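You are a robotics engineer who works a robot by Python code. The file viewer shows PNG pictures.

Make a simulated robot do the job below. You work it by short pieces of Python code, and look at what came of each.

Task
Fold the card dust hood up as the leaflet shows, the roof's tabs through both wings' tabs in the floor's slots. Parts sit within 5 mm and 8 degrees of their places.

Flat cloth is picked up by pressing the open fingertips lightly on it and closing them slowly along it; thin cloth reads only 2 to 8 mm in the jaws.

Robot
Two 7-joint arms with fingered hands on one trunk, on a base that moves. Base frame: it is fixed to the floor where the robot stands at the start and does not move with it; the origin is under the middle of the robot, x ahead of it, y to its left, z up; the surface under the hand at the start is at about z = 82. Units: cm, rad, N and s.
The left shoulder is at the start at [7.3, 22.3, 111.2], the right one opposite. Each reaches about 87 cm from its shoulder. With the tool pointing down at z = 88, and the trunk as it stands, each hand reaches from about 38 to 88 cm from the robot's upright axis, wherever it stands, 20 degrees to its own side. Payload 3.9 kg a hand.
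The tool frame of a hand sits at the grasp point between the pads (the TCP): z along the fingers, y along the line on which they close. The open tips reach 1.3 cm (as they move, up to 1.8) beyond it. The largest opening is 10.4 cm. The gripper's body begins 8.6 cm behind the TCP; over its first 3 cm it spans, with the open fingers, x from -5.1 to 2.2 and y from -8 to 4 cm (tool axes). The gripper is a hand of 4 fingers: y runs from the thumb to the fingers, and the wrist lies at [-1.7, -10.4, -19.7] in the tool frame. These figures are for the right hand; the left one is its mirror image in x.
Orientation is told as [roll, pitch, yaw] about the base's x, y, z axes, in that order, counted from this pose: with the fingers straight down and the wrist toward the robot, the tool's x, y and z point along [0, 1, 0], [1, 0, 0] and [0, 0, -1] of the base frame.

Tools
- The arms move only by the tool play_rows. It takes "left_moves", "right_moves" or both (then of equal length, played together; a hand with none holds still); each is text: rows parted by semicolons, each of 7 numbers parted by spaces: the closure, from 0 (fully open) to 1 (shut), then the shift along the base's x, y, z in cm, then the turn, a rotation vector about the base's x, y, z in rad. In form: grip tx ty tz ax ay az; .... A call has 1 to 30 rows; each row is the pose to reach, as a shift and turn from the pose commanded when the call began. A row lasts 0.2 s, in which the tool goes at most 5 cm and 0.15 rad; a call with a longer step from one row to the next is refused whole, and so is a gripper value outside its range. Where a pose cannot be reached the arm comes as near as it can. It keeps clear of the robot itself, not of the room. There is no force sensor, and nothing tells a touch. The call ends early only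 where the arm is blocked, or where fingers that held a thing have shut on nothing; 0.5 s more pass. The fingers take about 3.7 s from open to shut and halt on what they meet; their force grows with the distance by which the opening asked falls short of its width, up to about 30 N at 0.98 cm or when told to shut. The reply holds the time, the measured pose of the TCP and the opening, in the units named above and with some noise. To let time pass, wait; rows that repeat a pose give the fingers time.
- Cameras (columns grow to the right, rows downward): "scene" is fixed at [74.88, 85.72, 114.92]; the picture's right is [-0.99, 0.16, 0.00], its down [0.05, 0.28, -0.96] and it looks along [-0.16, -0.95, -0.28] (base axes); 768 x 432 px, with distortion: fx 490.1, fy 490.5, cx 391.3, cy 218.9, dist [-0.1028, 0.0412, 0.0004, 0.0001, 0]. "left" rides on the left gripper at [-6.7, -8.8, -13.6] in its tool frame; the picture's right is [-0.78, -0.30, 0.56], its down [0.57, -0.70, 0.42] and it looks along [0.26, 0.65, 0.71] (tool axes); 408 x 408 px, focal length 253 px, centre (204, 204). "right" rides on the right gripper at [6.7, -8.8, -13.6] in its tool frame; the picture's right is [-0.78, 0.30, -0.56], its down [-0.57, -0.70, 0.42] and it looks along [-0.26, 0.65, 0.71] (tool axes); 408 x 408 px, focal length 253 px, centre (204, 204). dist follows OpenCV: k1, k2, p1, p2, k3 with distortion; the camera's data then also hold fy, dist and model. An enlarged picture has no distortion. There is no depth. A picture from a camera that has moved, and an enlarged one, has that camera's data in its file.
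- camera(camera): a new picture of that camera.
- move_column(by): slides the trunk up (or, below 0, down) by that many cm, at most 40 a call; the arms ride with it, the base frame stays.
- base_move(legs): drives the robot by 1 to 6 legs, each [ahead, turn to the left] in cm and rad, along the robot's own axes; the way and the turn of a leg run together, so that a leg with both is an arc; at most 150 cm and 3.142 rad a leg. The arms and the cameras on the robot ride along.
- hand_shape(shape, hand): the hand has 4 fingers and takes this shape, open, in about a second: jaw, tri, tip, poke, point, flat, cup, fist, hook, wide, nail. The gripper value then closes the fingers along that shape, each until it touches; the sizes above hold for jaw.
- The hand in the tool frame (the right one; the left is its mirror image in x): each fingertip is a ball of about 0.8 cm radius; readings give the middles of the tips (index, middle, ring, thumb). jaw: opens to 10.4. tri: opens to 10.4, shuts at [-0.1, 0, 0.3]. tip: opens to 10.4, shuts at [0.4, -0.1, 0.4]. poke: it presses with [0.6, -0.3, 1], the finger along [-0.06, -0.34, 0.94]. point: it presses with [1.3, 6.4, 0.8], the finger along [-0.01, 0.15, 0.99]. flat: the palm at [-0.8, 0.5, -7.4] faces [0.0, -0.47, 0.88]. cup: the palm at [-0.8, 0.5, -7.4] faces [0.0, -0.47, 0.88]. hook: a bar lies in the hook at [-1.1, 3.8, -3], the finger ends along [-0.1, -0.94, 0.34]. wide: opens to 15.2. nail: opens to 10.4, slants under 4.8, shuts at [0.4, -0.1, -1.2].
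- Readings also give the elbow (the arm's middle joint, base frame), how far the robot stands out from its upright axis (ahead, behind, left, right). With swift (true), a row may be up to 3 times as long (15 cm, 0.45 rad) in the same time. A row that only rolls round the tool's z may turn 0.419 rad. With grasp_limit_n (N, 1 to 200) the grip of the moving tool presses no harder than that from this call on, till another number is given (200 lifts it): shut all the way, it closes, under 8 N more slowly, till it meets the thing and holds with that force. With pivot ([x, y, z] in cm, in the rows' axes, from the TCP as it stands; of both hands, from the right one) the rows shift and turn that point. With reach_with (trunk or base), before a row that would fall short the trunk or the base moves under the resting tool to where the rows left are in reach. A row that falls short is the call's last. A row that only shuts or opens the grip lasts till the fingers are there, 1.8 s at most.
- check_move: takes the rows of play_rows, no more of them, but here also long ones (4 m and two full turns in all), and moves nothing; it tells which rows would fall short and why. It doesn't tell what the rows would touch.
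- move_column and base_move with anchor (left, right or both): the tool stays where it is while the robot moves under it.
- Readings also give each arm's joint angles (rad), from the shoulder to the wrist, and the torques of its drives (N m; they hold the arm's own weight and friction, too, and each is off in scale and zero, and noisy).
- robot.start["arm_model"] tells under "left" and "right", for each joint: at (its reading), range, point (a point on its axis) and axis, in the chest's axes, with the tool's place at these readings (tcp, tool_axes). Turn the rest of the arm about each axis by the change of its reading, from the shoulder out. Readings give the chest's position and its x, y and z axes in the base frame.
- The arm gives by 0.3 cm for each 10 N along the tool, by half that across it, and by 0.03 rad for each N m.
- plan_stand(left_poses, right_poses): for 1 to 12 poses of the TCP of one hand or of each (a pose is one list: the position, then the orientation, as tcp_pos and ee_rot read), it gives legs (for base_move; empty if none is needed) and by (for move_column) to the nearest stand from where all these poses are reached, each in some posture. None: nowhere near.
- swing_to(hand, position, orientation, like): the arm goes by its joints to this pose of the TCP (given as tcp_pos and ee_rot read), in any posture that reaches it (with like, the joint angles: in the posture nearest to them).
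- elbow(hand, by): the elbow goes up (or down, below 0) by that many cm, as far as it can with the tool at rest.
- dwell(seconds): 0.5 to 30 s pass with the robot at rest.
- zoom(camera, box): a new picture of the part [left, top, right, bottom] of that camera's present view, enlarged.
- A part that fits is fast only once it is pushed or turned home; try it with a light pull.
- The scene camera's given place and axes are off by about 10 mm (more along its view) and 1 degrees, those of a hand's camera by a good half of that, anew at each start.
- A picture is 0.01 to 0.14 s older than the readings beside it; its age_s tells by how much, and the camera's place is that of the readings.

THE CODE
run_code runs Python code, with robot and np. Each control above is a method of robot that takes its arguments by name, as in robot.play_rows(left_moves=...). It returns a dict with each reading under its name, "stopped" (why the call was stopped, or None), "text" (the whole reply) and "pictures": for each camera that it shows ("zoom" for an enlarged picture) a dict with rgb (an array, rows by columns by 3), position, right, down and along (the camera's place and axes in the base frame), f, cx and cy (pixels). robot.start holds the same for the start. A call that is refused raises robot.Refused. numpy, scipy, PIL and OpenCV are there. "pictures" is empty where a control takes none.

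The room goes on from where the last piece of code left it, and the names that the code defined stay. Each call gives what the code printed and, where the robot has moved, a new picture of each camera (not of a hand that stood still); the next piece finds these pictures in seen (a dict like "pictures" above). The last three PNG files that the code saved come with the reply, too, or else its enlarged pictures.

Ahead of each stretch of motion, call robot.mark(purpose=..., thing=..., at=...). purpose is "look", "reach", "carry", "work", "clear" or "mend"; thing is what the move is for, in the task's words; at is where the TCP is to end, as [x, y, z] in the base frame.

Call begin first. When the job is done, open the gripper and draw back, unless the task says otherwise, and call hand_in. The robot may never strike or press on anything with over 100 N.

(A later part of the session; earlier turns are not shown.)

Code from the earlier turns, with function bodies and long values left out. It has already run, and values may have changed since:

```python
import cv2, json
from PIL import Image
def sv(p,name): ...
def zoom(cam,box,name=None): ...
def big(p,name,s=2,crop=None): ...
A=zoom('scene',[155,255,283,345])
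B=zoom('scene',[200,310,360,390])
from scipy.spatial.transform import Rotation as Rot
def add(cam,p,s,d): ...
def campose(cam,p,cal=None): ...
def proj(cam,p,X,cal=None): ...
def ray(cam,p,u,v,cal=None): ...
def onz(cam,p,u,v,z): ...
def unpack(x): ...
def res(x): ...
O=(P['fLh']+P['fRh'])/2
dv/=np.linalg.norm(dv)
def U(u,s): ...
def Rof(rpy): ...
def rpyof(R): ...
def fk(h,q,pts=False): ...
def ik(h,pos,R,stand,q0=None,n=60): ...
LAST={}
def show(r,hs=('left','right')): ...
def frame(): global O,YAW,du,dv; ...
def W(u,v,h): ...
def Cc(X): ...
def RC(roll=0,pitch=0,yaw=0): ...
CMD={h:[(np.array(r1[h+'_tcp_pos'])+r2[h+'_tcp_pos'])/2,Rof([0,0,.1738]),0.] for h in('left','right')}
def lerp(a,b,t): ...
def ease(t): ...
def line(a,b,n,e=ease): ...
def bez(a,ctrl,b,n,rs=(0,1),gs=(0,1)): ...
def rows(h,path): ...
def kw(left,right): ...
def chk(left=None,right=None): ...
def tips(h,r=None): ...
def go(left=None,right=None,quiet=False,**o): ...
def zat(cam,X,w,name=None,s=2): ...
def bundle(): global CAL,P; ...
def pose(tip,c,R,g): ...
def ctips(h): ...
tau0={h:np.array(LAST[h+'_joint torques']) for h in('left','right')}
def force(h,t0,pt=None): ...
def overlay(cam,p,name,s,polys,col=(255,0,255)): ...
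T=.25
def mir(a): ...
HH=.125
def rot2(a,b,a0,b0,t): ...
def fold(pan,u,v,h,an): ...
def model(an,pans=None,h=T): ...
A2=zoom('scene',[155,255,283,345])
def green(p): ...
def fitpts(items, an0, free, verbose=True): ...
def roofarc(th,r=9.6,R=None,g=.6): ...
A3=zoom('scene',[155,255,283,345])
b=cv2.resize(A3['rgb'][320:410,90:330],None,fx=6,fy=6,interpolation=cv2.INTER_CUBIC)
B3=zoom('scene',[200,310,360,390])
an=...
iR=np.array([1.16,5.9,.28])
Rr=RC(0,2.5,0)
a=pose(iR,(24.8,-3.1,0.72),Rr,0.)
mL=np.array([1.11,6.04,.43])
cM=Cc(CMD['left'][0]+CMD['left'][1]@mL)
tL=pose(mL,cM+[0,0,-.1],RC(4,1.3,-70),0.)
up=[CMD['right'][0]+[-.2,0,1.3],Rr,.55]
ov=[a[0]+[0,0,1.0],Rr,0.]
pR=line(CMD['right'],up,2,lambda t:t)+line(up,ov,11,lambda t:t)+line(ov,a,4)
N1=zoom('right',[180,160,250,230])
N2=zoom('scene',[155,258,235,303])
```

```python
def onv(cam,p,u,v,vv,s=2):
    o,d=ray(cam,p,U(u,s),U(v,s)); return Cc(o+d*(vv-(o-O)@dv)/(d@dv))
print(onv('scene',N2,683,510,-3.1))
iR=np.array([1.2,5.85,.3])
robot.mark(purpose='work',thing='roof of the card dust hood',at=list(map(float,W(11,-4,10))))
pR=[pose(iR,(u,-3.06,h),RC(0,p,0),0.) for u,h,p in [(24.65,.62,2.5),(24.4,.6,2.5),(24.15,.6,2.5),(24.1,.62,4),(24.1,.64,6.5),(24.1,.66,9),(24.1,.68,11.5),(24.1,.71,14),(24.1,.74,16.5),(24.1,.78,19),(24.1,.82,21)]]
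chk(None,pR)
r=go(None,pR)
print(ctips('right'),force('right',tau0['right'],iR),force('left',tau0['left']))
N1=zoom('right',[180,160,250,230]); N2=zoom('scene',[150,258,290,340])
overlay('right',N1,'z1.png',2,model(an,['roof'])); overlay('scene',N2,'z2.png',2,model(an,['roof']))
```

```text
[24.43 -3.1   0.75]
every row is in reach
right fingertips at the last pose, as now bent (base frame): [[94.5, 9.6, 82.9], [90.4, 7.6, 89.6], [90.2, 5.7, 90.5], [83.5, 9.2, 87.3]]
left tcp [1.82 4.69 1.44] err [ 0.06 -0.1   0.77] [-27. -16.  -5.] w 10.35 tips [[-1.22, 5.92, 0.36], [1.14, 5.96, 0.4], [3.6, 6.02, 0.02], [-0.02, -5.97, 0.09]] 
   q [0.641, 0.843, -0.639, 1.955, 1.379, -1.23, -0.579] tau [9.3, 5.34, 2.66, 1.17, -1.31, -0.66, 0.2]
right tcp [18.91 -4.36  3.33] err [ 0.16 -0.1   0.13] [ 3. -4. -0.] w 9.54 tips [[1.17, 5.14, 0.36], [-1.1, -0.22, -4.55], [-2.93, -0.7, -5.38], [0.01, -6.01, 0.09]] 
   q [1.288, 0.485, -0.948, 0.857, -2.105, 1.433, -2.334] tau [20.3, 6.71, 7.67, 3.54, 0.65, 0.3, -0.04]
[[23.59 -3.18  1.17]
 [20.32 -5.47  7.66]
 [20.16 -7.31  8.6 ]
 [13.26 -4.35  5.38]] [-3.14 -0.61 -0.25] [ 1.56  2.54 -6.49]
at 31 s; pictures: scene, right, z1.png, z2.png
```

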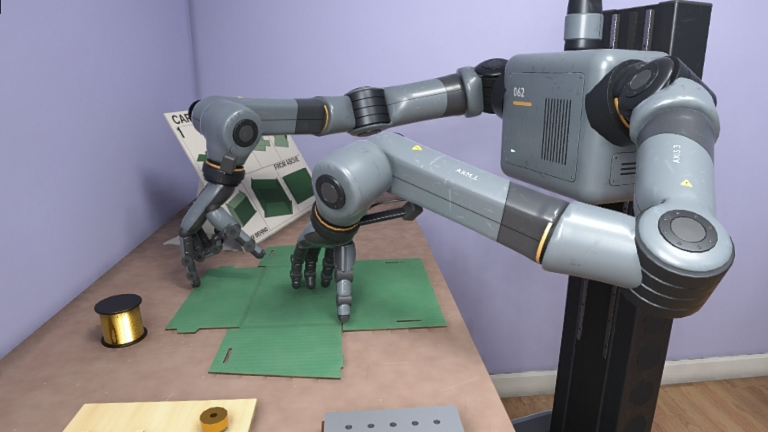

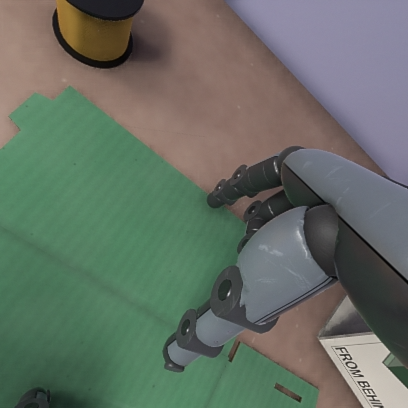

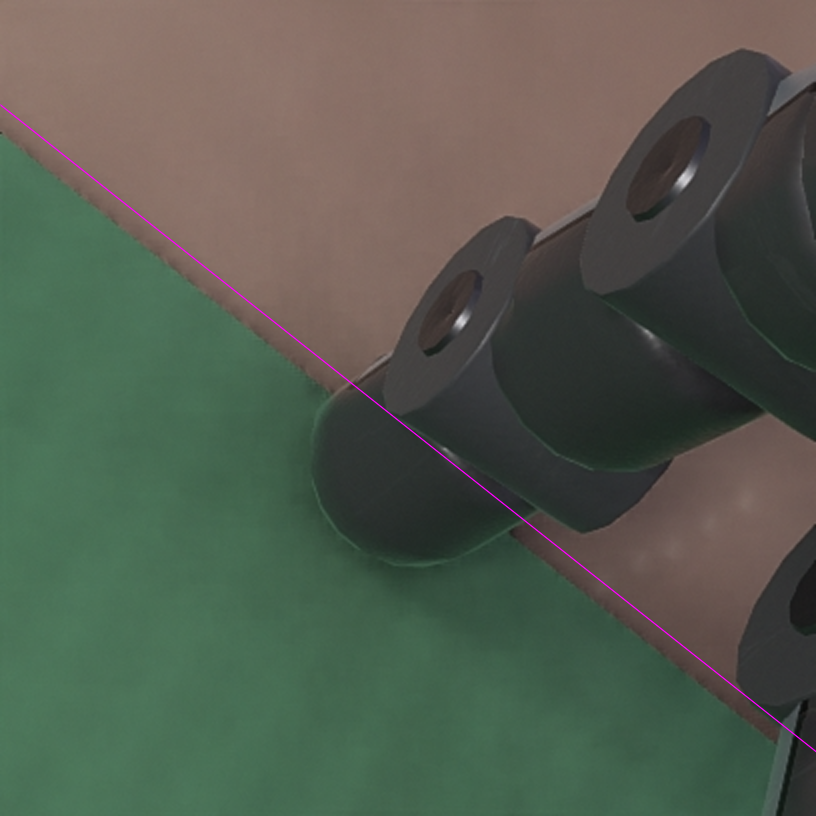

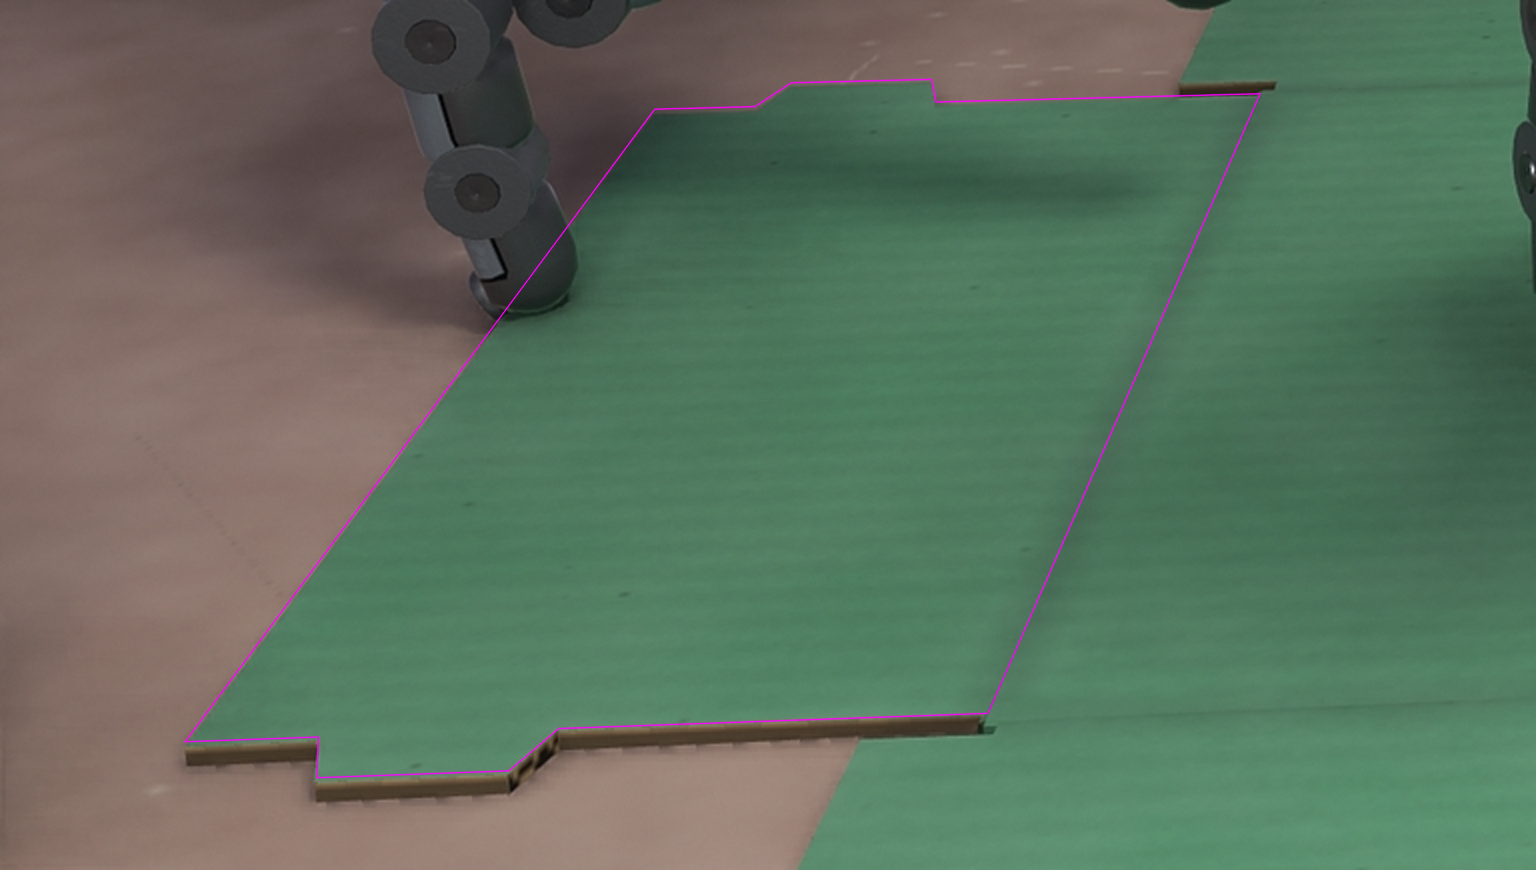

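```python
an['roof']=0
a=[W(21.6,-11.92,.55),RC(0,-.5,0),.545]
robot.mark(purpose='mend',thing='roof of the card dust hood',at=list(map(float,a[0])))
pR=bez(CMD['right'],[CMD['right'][0]+[0,0,2],a[0]+[0,0,2.5]],a,13,gs=(0,.75))
print([round(Cc(p+R@[1.2,5.8-5*g,.35])[2],1) for p,R,g in pR])
r=go(None,pR)
print(ctips('right'))
N1=zoom('right',[130,170,300,340]); N2=zoom('scene',[170,235,270,291])
overlay('right',N1,'z1.png',3,model(an,['roof'])); overlay('scene',N2,'z2.png',2,model(an,['roof']))
print([Cc(fold('roof',u,v,T,an)) for u,v in((24.2,-10.84),(19.5,-10.84),(19.81,-11.91))])
```

```text
[np.float64(1.0), np.float64(1.4), np.float64(1.9), np.float64(2.3), np.float64(2.6), np.float64(2.6), np.float64(2.4), np.float64(2.0), np.float64(1.5), np.float64(1.0), np.float64(0.6), np.float64(0.3), np.float64(0.2)]
left tcp [1.81 4.71 1.46] err [ 0.05 -0.08  0.79] [-27. -16.  -5.] w 10.4 tips [[-1.22, 5.92, 0.36], [1.14, 5.96, 0.4], [3.6, 6.02, 0.02], [-0.02, -5.97, 0.09]] 
   q [0.641, 0.843, -0.639, 1.953, 1.379, -1.23, -0.579] tau [8.76, 5.88, 2.91, 1.06, -1.24, -0.7, 0.14]
right tcp [ 21.64 -12.03   0.79] err [ 0.04 -0.11  0.24] [ 5. -2. -5.] w 4.62 tips [[1.04, 2.98, -1.22], [-1.1, -0.22, -4.55], [-2.93, -0.7, -5.38], [0.02, -3.2, -1.29]] 
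   q [1.108, 0.794, -1.011, 1.344, -2.372, 1.218, -2.082] tau [18.8, 6.36, 10.87, 2.11, 0.02, -0.32, 0.05]
[[ 24.62 -11.01   2.05]
 [ 21.37 -13.15   5.33]
 [ 20.87 -14.98   6.15]
 [ 18.43 -12.     2.05]]
[array([ 23.71, -11.18,   0.25]), array([ 19.01, -11.11,   0.25]), array([ 19.3 , -12.19,   0.25])]
at 34 s; pictures: scene, right, z1.png, z2.png
```

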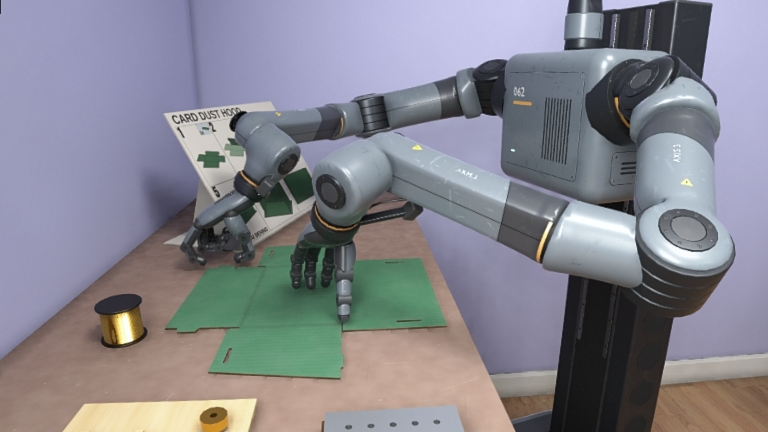

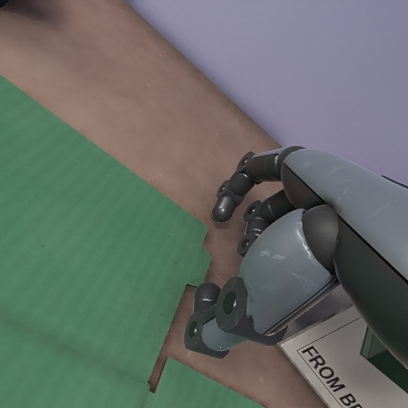

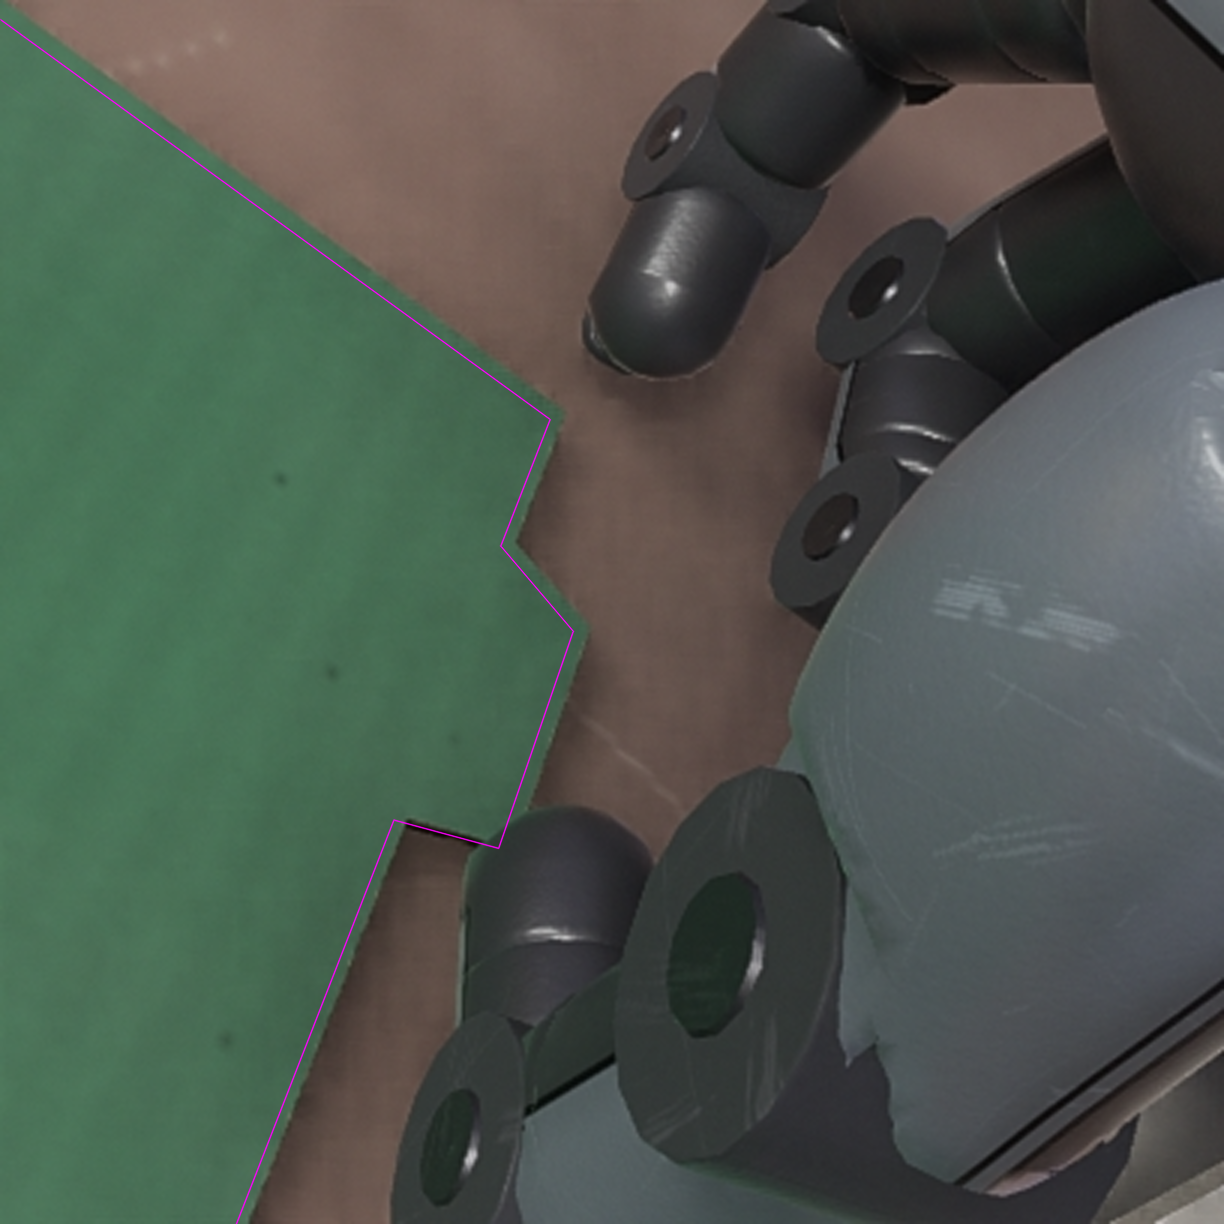

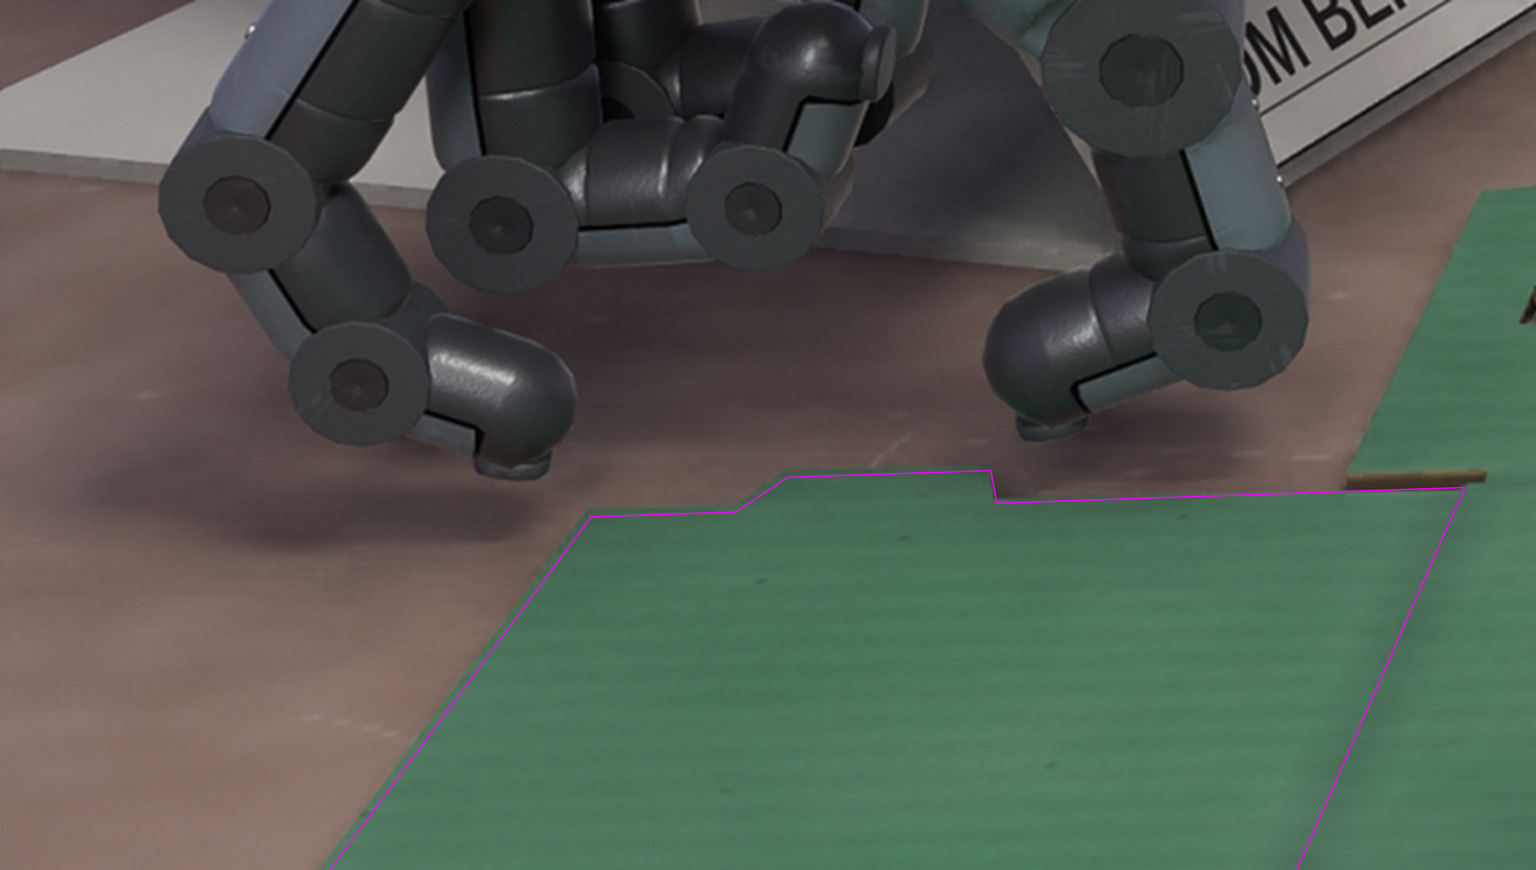

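```python
a=[W(21.5,-11.8,-.6),RC(0,-.3,0),.545]
robot.mark(purpose='reach',thing='roof of the card dust hood',at=list(map(float,a[0])))
r=go(None,line(CMD['right'],a,4)+[[a[0],a[1],1.]],grasp_limit_n=14)
print(ctips('right'),force('right',tau0['right']))
N1=zoom('right',[130,170,300,340]); N2=zoom('scene',[170,235,270,291])
overlay('right',N1,'z1.png',3,model(an,['roof'])); big(N2,'z2.png')
```

```text
left tcp [1.81 4.7  1.48] err [ 0.05 -0.09  0.81] [-27. -16.  -5.] w 10.4 tips [[-1.22, 5.92, 0.36], [1.14, 5.96, 0.4], [3.6, 6.02, 0.02], [-0.02, -5.97, 0.09]] 
   q [0.641, 0.843, -0.639, 1.955, 1.379, -1.23, -0.579] tau [9.22, 5.72, 2.55, 0.84, -1.25, -0.87, 0.16]
right tcp [ 21.51 -11.92  -0.37] err [ 0.01 -0.12  0.23] [ 4. -7. -5.] w 4.14 tips [[0.97, 2.78, -1.23], [-1.02, -0.26, -4.96], [-3.02, -0.67, -5.69], [-0.03, -2.76, -1.39]] 
   q [1.1, 0.782, -1.021, 1.333, -2.388, 1.203, -2.068] tau [17.03, 5.8, 8.77, 2.44, 0.36, -0.01, -0.01]
[[ 24.28 -10.97   0.9 ]
 [ 21.19 -12.96   4.58]
 [ 20.76 -14.96   5.3 ]
 [ 18.74 -11.94   0.99]] [-0.85  0.06 -3.46]
at 36 s; pictures: scene, right, z1.png, z2.png
```

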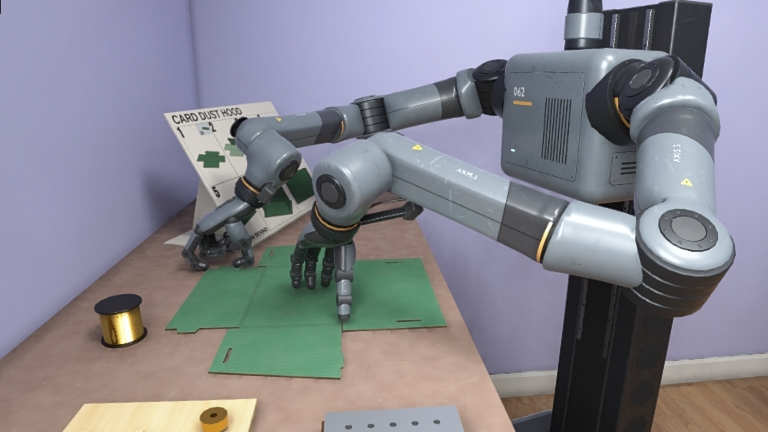

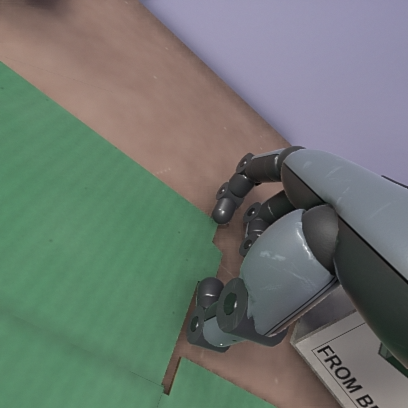

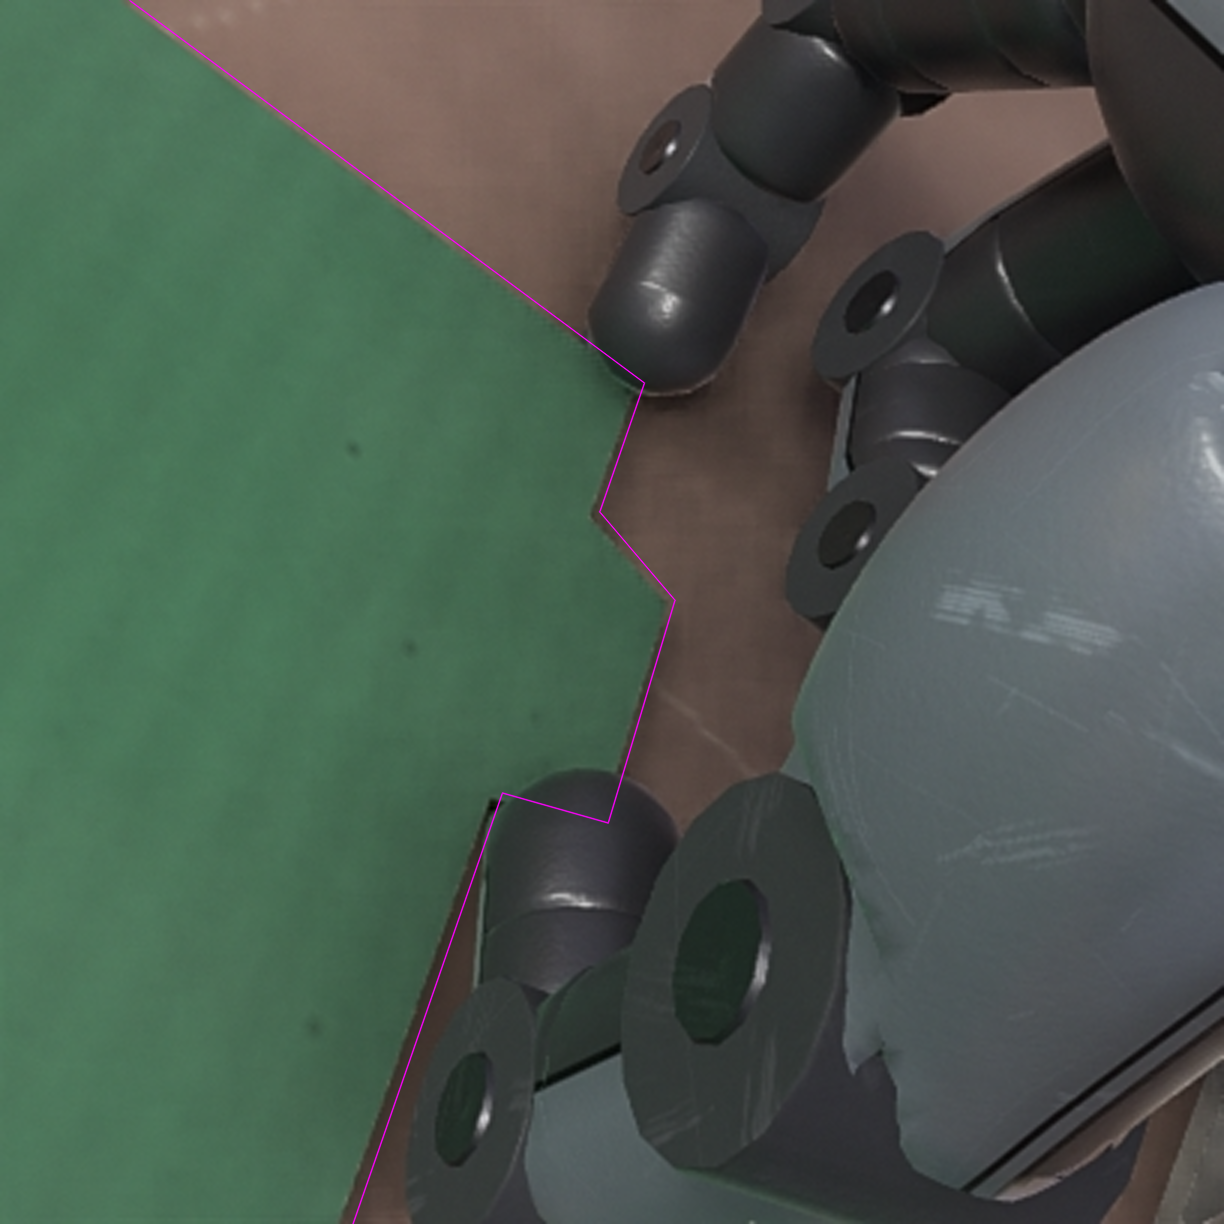

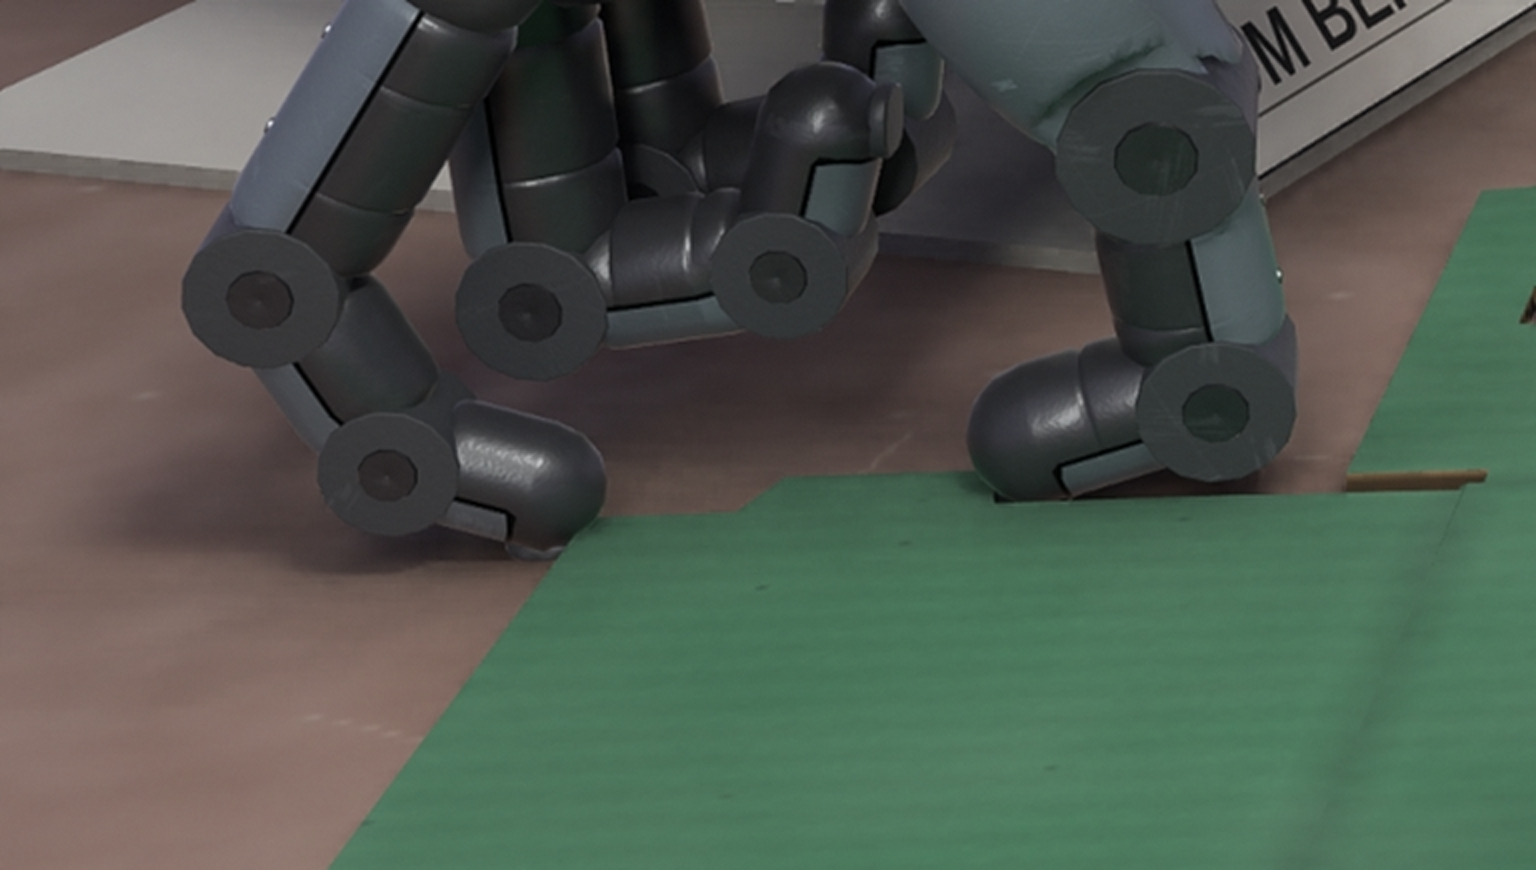

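```python
def about(ps,pt,axis,deg,g=None,shift=(0,0,0)):
    Q=Rot.from_rotvec(np.asarray(axis)*np.radians(deg)).as_matrix(); return [pt+Q@(ps[0]-pt)+np.array(shift),Q@ps[1],ps[2] if g is None else g]
hp=fold('roof',14.03,-11,HH,an); ax=hp-fold('roof',14.03,11,HH,an); ax/=np.linalg.norm(ax)
G0=[CMD['right'][0]+[0,0,.08],CMD['right'][1],1.]; hpc=hp-[0,0,.15]
robot.mark(purpose='work',thing='roof of the card dust hood',at=list(map(float,about(G0,hpc,ax,35)[0])))
r=go(None,[about(G0,hpc,ax,t) for t in (.7,2.5,5,8,10)])
print(ctips('right'),force('right',tau0['right']))
N1=zoom('right',[130,170,300,340]); N2=zoom('scene',[150,225,300,340])
big(N1,'z1.png',3); overlay('scene',N2,'z2.png',2,model(dict(an,roof=10),['roof']))
```

```text
left tcp [1.84 4.68 1.45] err [ 0.07 -0.12  0.78] [-29. -15.  -8.] w 10.33 tips [[-1.22, 5.92, 0.36], [1.14, 5.96, 0.4], [3.6, 6.02, 0.02], [-0.02, -5.97, 0.09]] 
   q [0.641, 0.843, -0.639, 1.953, 1.379, -1.23, -0.581] tau [9.53, 5.66, 2.75, 0.79, -1.44, -0.83, 0.15]
right tcp [ 21.45 -11.85   0.88] err [-0.02 -0.05  0.01] [ 0.  1. -3.] w 3.91 tips [[1.02, 2.8, -1.08], [-1.22, -0.35, -5.49], [-2.97, -0.47, -6.3], [0.01, -2.66, -1.35]] 
   q [1.094, 0.833, -1.059, 1.496, -2.567, 1.208, -1.908] tau [18.55, 6.32, 10.92, 2.35, -0.2, -0.38, 0.03]
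[[ 24.02 -10.84   2.44]
 [ 20.12 -13.06   6.22]
 [ 19.86 -14.8    7.  ]
 [ 18.59 -11.83   1.74]] [ 1.55  0.26 -0.33]
at 38 s; pictures: scene, right, z1.png, z2.png
```

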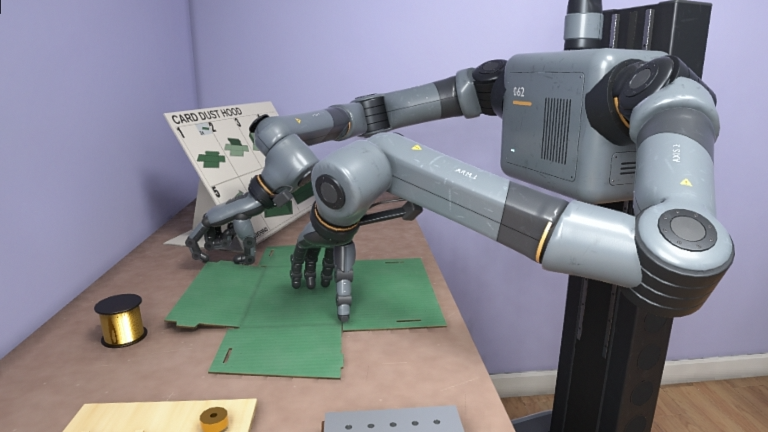

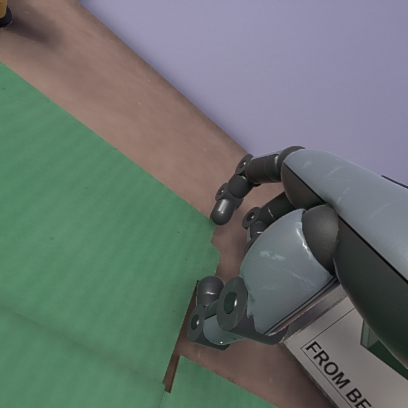

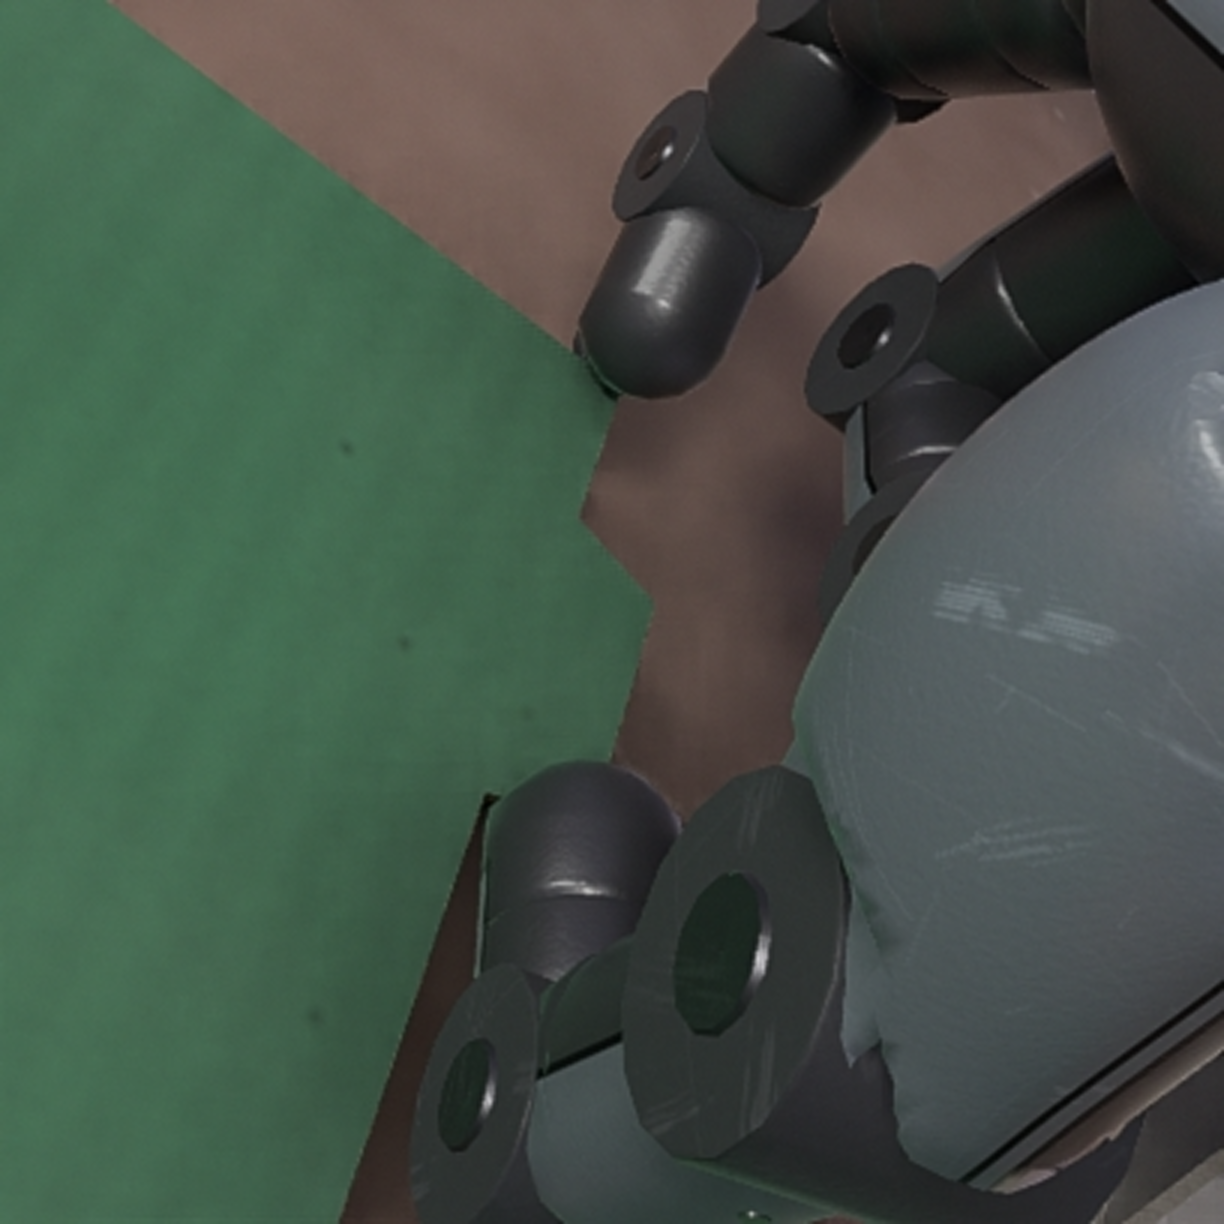

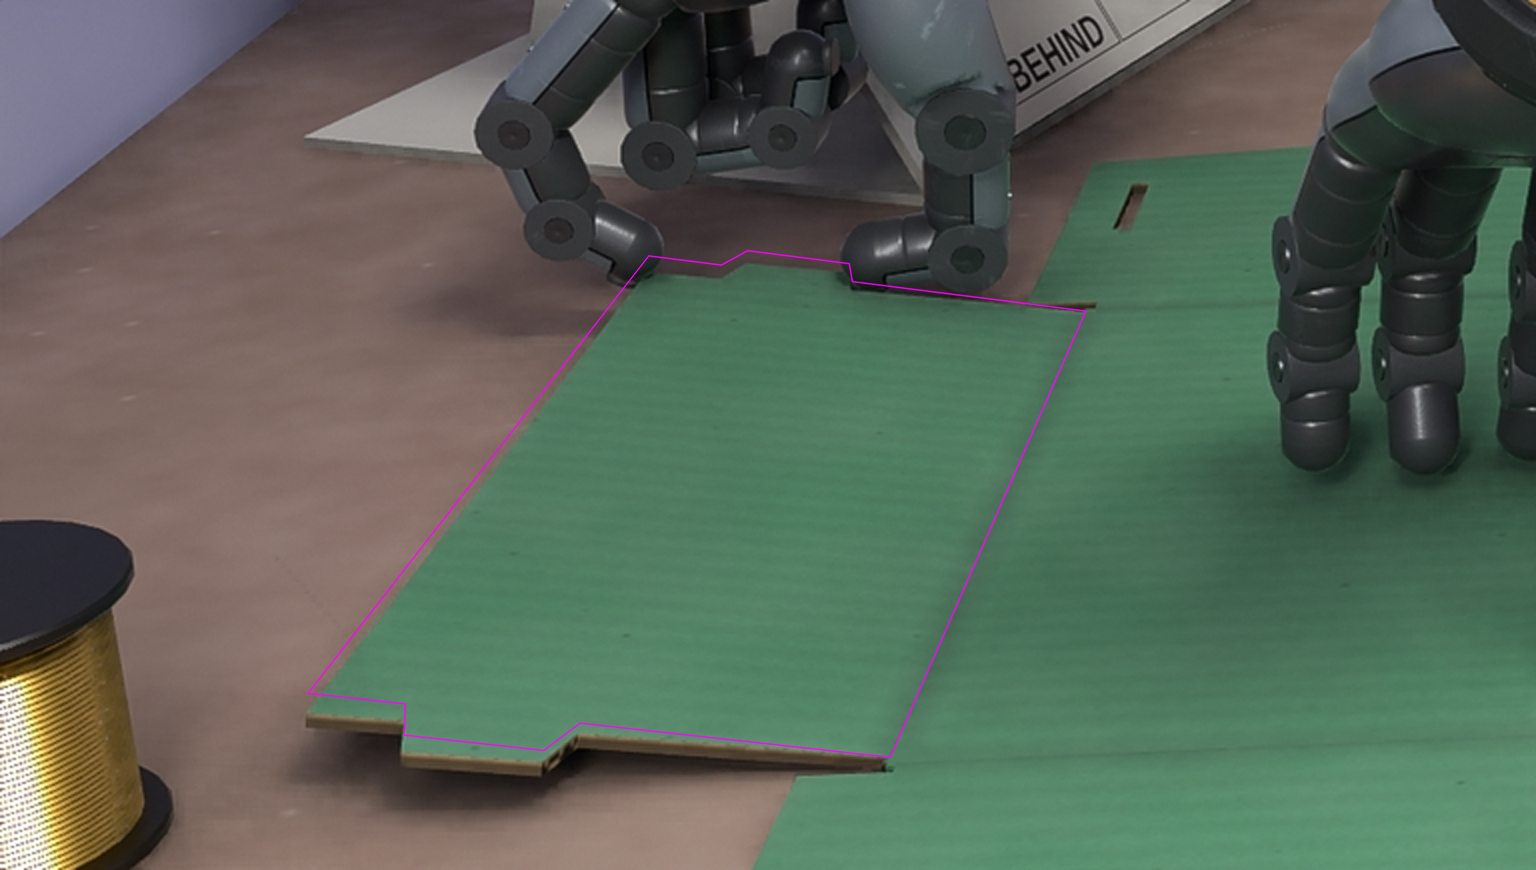

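```python
pR=[about(G0,hpc,ax,t) for t in (11.5,14.5,18,22,26,30,33,35)]
c=robot.check_move(**kw(None,pR)); print(c['text'])
if c['text'].startswith('every row'):
    r=go(None,pR)
    print(ctips('right'),force('right',tau0['right']))
    N1=zoom('right',[130,170,300,340]); N2=zoom('scene',[150,210,300,340])
    big(N1,'z1.png',2); overlay('scene',N2,'z2.png',2,model(dict(an,roof=33),['roof']))
```

```text
every row is in reach
right fingertips at the last pose, as now bent (base frame): [[91.9, 2.0, 88.7], [86.7, 0.4, 90.5], [85.9, -1.5, 91.0], [87.2, 1.4, 85.7]]
left tcp [1.84 4.71 1.47] err [ 0.08 -0.09  0.8 ] [-31. -16.  -8.] w 10.39 tips [[-1.22, 5.92, 0.36], [1.14, 5.96, 0.4], [3.6, 6.02, 0.02], [-0.02, -5.97, 0.09]] 
   q [0.641, 0.841, -0.637, 1.955, 1.381, -1.23, -0.581] tau [9.18, 6.15, 3.04, 1.0, -1.26, -0.78, 0.22]
right tcp [ 20.53 -11.83   4.13] err [ 0.18 -0.04 -0.01] [ 4. -0. -8.] w 3.84 tips [[1.01, 2.69, -1.08], [-1.08, -0.22, -5.72], [-2.97, -0.47, -6.3], [-0.02, -2.8, -1.36]] 
   q [1.536, 0.866, -1.716, 1.756, -2.854, 1.307, -1.197] tau [17.82, 5.05, 9.87, 0.4, -0.6, 0.18, -0.01]
[[ 22.11 -10.82   6.56]
 [ 17.03 -12.86   8.68]
 [ 16.47 -14.74   9.01]
 [ 17.45 -11.82   3.62]] [ 4.71 -0.01 -1.08]
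at 40 s; pictures: scene, right, z1.png, z2.png
```

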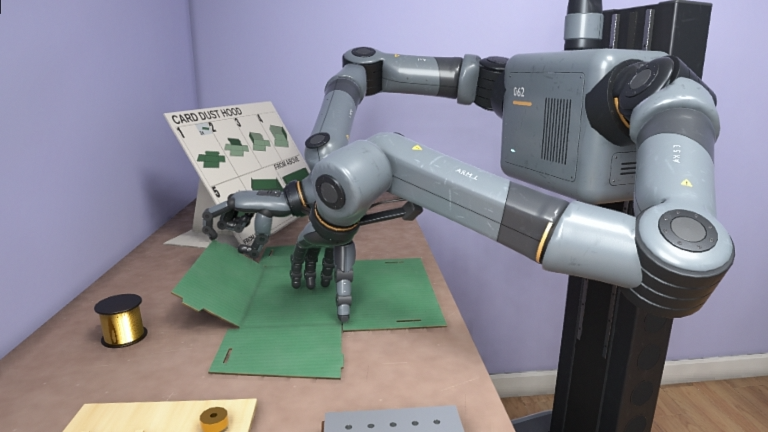

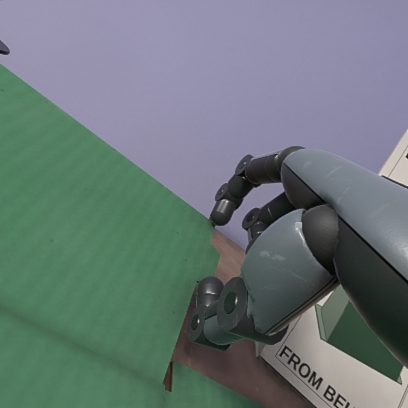

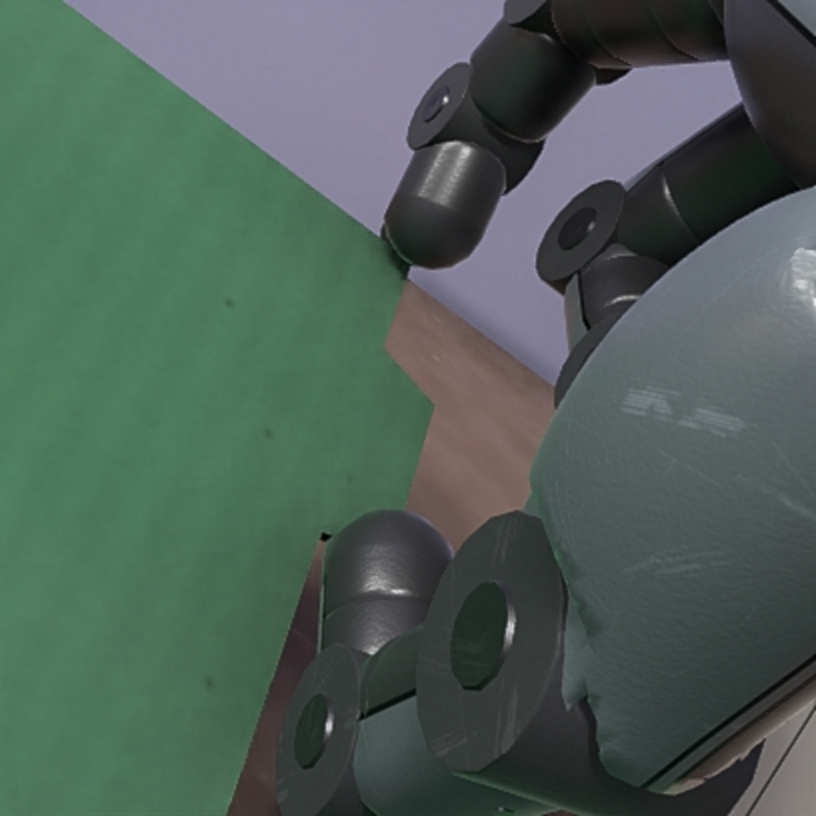

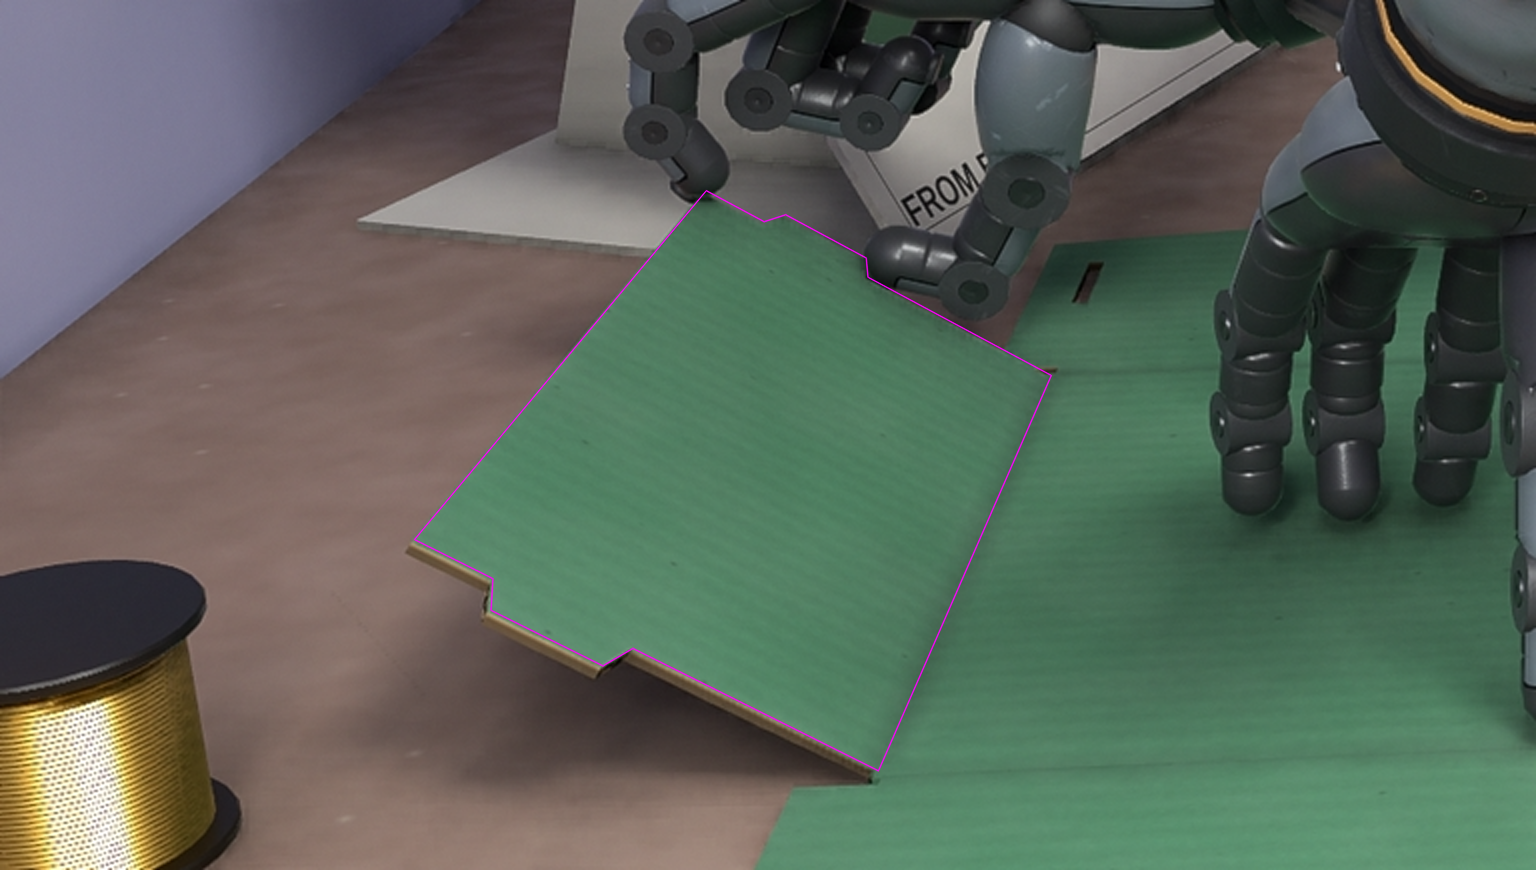

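```python
robot.mark(purpose='clear',thing='roof of the card dust hood',at=list(map(float,CMD['right'][0])))
t1=np.array(LAST['right_joint torques'])
c0=CMD['right']
r=go(None,[[c0[0],c0[1],.545]])
print(ctips('right'),force('right',t1))
N1=zoom('right',[130,170,300,340]); N2=zoom('scene',[150,210,300,340])
big(N1,'z1.png',2); overlay('scene',N2,'z2.png',2,model(dict(an,roof=33),['roof']))
```

```text
left tcp [1.83 4.72 1.48] err [ 0.07 -0.08  0.81] [-27. -18.  -4.] w 10.39 tips [[-1.22, 5.92, 0.36], [1.14, 5.96, 0.4], [3.6, 6.02, 0.02], [-0.02, -5.97, 0.09]] 
   q [0.641, 0.841, -0.639, 1.955, 1.379, -1.23, -0.579] tau [9.17, 5.83, 2.21, 1.25, -1.21, -0.86, 0.17]
right tcp [ 20.27 -11.72   4.18] err [-0.08  0.07  0.04] [ 3.  2. -5.] w 4.7 tips [[1.01, 3.08, -1.18], [-1.1, -0.39, -4.6], [-3.0, -0.66, -5.41], [-0.08, -3.21, -1.38]] 
   q [1.536, 0.866, -1.714, 1.759, -2.855, 1.311, -1.199] tau [17.47, 5.66, 10.16, -0.52, -0.9, 0.36, 0.19]
[[ 22.11 -10.71   6.91]
 [ 17.29 -12.78   7.72]
 [ 16.59 -14.67   8.24]
 [ 16.85 -11.78   3.46]] [ 2.34  0.02 -0.13]
at 41 s; pictures: scene, right, z1.png, z2.png
```

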